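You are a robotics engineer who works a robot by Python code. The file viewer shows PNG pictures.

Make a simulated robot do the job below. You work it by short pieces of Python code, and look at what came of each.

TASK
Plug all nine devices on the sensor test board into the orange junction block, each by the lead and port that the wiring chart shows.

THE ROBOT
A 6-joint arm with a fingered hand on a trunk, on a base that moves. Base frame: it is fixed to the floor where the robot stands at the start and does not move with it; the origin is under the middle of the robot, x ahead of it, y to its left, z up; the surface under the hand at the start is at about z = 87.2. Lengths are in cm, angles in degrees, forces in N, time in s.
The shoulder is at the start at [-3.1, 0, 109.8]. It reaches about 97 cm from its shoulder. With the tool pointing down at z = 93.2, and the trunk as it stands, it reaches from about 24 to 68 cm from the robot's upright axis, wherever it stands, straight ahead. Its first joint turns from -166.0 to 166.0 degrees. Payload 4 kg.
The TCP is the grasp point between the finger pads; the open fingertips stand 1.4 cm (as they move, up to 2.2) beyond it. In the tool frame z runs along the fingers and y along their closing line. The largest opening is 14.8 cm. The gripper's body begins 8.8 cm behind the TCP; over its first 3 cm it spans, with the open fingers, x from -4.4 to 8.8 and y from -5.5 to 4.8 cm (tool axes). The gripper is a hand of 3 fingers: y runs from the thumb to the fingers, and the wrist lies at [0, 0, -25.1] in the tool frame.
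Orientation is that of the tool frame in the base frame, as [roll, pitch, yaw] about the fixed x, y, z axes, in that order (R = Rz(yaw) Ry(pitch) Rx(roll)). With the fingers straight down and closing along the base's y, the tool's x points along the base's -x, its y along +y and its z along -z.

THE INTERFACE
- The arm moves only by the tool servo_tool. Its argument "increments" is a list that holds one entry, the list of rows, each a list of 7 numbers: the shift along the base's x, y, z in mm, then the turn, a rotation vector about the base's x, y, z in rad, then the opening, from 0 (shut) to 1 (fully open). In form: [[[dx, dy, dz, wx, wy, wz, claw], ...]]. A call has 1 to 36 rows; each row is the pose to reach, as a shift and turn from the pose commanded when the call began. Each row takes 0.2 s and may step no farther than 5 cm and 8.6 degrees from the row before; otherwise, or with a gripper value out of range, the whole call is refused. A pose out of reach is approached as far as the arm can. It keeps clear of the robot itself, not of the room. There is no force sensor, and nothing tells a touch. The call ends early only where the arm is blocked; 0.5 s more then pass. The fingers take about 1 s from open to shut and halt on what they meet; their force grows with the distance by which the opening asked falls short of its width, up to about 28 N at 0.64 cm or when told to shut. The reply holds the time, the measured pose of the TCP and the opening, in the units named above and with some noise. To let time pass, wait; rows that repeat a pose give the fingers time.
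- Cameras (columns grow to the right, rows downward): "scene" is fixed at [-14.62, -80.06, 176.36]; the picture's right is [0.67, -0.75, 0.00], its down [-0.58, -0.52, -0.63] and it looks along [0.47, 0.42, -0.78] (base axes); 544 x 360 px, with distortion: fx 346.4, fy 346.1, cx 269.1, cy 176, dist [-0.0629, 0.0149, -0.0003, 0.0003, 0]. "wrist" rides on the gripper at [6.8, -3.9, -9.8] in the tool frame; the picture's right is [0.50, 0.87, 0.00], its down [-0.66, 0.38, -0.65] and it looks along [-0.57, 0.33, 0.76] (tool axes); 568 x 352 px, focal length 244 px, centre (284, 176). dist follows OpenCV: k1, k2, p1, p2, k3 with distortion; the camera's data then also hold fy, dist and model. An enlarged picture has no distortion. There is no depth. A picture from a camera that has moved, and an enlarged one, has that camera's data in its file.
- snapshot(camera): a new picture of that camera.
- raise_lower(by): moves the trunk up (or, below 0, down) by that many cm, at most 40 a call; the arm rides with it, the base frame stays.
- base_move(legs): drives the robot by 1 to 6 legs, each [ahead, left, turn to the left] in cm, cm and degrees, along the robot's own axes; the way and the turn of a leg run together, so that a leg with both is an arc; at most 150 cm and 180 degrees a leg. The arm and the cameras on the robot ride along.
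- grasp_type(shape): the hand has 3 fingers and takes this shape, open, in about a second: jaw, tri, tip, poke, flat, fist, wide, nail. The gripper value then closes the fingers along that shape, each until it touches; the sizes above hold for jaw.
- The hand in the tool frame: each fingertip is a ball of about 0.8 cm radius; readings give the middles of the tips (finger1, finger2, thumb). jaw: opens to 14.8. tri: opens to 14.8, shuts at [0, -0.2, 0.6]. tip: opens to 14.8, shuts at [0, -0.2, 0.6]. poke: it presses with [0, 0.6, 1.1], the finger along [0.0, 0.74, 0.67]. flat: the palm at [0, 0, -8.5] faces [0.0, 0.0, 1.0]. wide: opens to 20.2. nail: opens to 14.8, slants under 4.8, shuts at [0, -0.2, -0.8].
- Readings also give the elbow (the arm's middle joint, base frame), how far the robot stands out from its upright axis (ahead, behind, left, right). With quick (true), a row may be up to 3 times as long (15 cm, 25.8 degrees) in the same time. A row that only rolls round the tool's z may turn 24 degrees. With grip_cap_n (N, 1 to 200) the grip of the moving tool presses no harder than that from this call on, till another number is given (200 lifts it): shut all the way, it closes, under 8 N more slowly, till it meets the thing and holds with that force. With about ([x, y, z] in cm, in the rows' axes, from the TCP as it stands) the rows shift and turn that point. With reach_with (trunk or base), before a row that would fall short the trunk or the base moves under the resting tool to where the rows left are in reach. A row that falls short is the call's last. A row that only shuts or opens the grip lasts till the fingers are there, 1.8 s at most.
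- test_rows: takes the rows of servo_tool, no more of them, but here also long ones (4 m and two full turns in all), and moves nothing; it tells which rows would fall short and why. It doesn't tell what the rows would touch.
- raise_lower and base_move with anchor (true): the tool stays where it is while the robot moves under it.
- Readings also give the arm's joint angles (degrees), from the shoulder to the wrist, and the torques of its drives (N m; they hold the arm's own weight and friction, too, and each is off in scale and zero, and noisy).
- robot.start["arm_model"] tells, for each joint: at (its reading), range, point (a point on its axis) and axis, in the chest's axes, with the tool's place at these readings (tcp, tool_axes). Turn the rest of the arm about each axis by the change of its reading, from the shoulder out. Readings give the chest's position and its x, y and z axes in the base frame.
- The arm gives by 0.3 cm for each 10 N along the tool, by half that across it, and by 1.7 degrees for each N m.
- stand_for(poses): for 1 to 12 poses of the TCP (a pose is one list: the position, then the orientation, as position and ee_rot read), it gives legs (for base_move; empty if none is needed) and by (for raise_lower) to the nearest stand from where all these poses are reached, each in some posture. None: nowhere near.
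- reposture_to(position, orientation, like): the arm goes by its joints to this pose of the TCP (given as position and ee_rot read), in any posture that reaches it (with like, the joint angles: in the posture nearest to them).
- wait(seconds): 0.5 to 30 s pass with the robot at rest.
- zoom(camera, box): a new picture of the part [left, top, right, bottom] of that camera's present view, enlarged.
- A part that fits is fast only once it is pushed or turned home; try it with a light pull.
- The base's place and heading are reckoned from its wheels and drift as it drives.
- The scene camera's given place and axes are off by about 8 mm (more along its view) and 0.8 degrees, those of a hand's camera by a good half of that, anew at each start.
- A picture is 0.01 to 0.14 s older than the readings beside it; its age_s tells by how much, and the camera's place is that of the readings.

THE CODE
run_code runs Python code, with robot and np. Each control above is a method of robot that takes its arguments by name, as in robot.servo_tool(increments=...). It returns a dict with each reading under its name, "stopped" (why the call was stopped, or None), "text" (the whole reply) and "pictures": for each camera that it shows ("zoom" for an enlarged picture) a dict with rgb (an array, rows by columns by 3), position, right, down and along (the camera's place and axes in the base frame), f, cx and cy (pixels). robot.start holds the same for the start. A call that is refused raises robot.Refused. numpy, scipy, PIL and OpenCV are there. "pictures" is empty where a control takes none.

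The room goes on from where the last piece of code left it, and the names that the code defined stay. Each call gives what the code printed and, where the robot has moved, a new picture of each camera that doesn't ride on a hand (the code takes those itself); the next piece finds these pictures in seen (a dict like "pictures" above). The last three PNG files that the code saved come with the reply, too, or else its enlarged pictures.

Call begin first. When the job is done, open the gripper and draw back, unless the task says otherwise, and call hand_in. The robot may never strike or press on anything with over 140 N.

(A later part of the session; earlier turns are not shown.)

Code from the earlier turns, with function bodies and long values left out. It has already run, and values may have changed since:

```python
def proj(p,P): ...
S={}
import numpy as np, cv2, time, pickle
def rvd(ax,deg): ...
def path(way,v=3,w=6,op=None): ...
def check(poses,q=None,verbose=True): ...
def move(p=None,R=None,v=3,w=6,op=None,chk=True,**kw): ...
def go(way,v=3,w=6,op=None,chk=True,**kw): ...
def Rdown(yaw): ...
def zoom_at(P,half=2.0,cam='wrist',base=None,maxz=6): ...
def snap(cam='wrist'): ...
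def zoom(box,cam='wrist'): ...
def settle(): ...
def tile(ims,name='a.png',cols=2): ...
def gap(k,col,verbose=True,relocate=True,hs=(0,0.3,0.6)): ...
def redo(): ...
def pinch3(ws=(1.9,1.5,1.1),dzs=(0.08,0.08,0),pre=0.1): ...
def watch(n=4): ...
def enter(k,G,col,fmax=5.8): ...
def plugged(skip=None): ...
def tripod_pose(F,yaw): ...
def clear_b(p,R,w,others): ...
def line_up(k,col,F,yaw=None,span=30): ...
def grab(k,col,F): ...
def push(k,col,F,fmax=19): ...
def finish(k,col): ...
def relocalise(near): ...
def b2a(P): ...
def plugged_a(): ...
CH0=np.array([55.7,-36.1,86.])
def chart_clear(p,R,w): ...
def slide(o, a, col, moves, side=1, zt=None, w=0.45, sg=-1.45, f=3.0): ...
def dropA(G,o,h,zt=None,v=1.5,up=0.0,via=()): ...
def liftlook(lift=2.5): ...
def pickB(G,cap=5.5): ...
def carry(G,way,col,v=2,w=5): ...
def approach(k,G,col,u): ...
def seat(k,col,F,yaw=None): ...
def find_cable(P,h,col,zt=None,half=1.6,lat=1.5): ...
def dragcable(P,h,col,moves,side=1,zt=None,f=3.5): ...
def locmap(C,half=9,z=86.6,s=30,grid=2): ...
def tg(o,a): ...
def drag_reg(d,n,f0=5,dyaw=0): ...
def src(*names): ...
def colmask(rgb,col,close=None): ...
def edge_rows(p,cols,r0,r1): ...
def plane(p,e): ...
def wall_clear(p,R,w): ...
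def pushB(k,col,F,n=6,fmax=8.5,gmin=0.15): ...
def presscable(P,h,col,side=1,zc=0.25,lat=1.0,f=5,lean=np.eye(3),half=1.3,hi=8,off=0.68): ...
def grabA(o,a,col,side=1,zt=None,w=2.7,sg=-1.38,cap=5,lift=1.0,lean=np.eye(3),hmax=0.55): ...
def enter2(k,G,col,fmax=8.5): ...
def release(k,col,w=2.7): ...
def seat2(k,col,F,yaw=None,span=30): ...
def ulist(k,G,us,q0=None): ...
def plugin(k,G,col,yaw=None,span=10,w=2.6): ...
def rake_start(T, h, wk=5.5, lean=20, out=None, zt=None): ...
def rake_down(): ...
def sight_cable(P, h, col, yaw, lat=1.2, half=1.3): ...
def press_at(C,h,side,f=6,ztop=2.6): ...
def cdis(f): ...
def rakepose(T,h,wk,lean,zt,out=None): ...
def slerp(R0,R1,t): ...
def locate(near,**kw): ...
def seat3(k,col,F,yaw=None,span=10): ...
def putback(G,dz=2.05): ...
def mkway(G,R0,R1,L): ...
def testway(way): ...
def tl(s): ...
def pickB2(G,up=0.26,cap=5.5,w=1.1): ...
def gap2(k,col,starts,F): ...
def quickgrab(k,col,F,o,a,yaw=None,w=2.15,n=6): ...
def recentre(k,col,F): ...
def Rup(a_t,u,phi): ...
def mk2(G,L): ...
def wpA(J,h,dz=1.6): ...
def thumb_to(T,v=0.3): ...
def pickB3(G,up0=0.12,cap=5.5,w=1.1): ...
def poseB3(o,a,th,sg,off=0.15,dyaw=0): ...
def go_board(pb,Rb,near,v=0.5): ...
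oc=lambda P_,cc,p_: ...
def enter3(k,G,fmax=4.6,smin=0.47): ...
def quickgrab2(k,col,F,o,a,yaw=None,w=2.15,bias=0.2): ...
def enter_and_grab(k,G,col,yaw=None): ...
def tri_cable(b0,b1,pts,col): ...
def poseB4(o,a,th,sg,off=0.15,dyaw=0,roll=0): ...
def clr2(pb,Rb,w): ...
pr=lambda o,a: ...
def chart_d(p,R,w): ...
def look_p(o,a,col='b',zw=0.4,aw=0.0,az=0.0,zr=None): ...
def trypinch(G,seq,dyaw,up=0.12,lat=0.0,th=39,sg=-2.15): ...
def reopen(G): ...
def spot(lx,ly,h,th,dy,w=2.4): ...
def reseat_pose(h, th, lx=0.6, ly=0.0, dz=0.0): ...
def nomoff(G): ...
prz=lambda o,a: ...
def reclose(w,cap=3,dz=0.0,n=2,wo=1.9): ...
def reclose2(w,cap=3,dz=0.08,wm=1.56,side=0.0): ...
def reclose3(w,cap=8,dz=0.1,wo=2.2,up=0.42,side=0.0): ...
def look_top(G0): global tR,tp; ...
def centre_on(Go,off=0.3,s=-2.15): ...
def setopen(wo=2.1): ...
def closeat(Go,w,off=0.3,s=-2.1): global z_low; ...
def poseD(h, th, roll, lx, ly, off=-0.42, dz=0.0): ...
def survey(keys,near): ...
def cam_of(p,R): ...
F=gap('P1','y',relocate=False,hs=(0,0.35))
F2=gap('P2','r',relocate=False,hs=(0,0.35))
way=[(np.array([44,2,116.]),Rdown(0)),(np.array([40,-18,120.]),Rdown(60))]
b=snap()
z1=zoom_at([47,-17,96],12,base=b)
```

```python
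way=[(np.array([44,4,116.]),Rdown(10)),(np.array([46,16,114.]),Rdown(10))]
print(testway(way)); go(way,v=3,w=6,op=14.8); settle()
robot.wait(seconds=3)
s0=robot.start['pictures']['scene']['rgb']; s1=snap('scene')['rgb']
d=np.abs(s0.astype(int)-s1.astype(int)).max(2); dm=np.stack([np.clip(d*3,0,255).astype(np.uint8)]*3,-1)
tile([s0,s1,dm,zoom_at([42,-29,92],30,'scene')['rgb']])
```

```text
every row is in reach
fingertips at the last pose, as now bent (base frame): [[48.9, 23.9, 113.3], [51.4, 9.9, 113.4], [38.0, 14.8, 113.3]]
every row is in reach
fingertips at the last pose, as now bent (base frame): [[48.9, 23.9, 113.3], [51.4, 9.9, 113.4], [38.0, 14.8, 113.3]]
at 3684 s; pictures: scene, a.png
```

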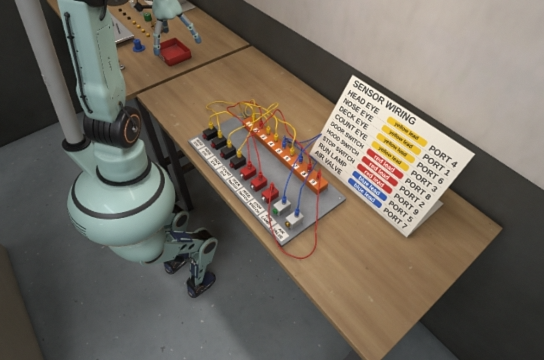

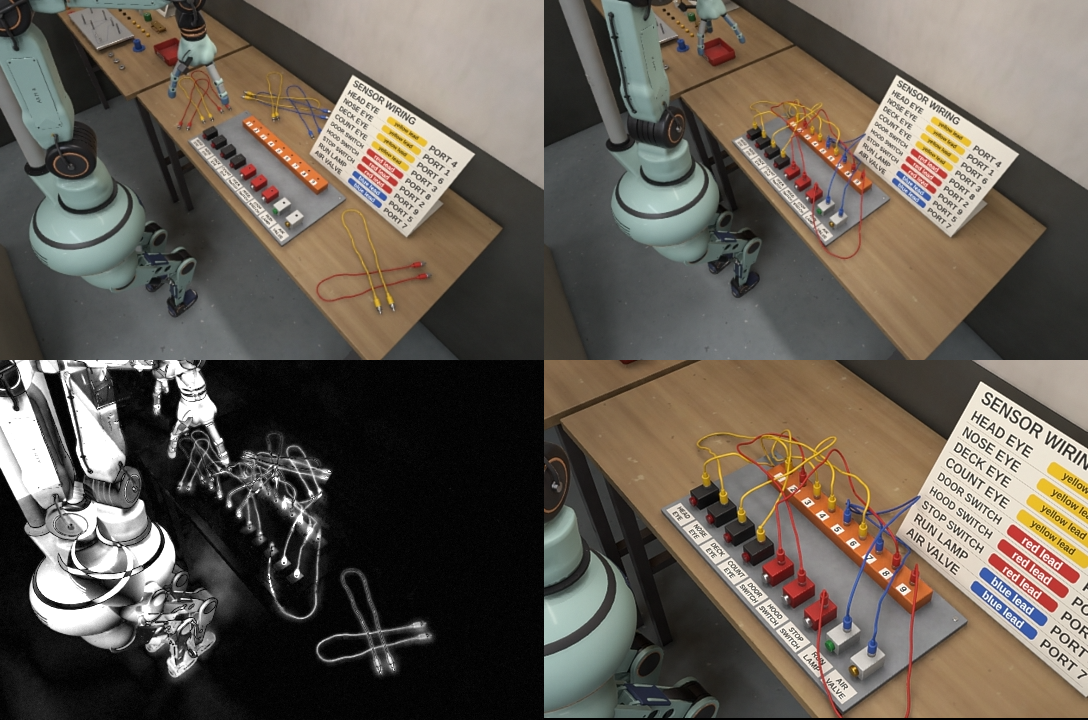

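Request:
hand_in()

```text
Handed in.
```

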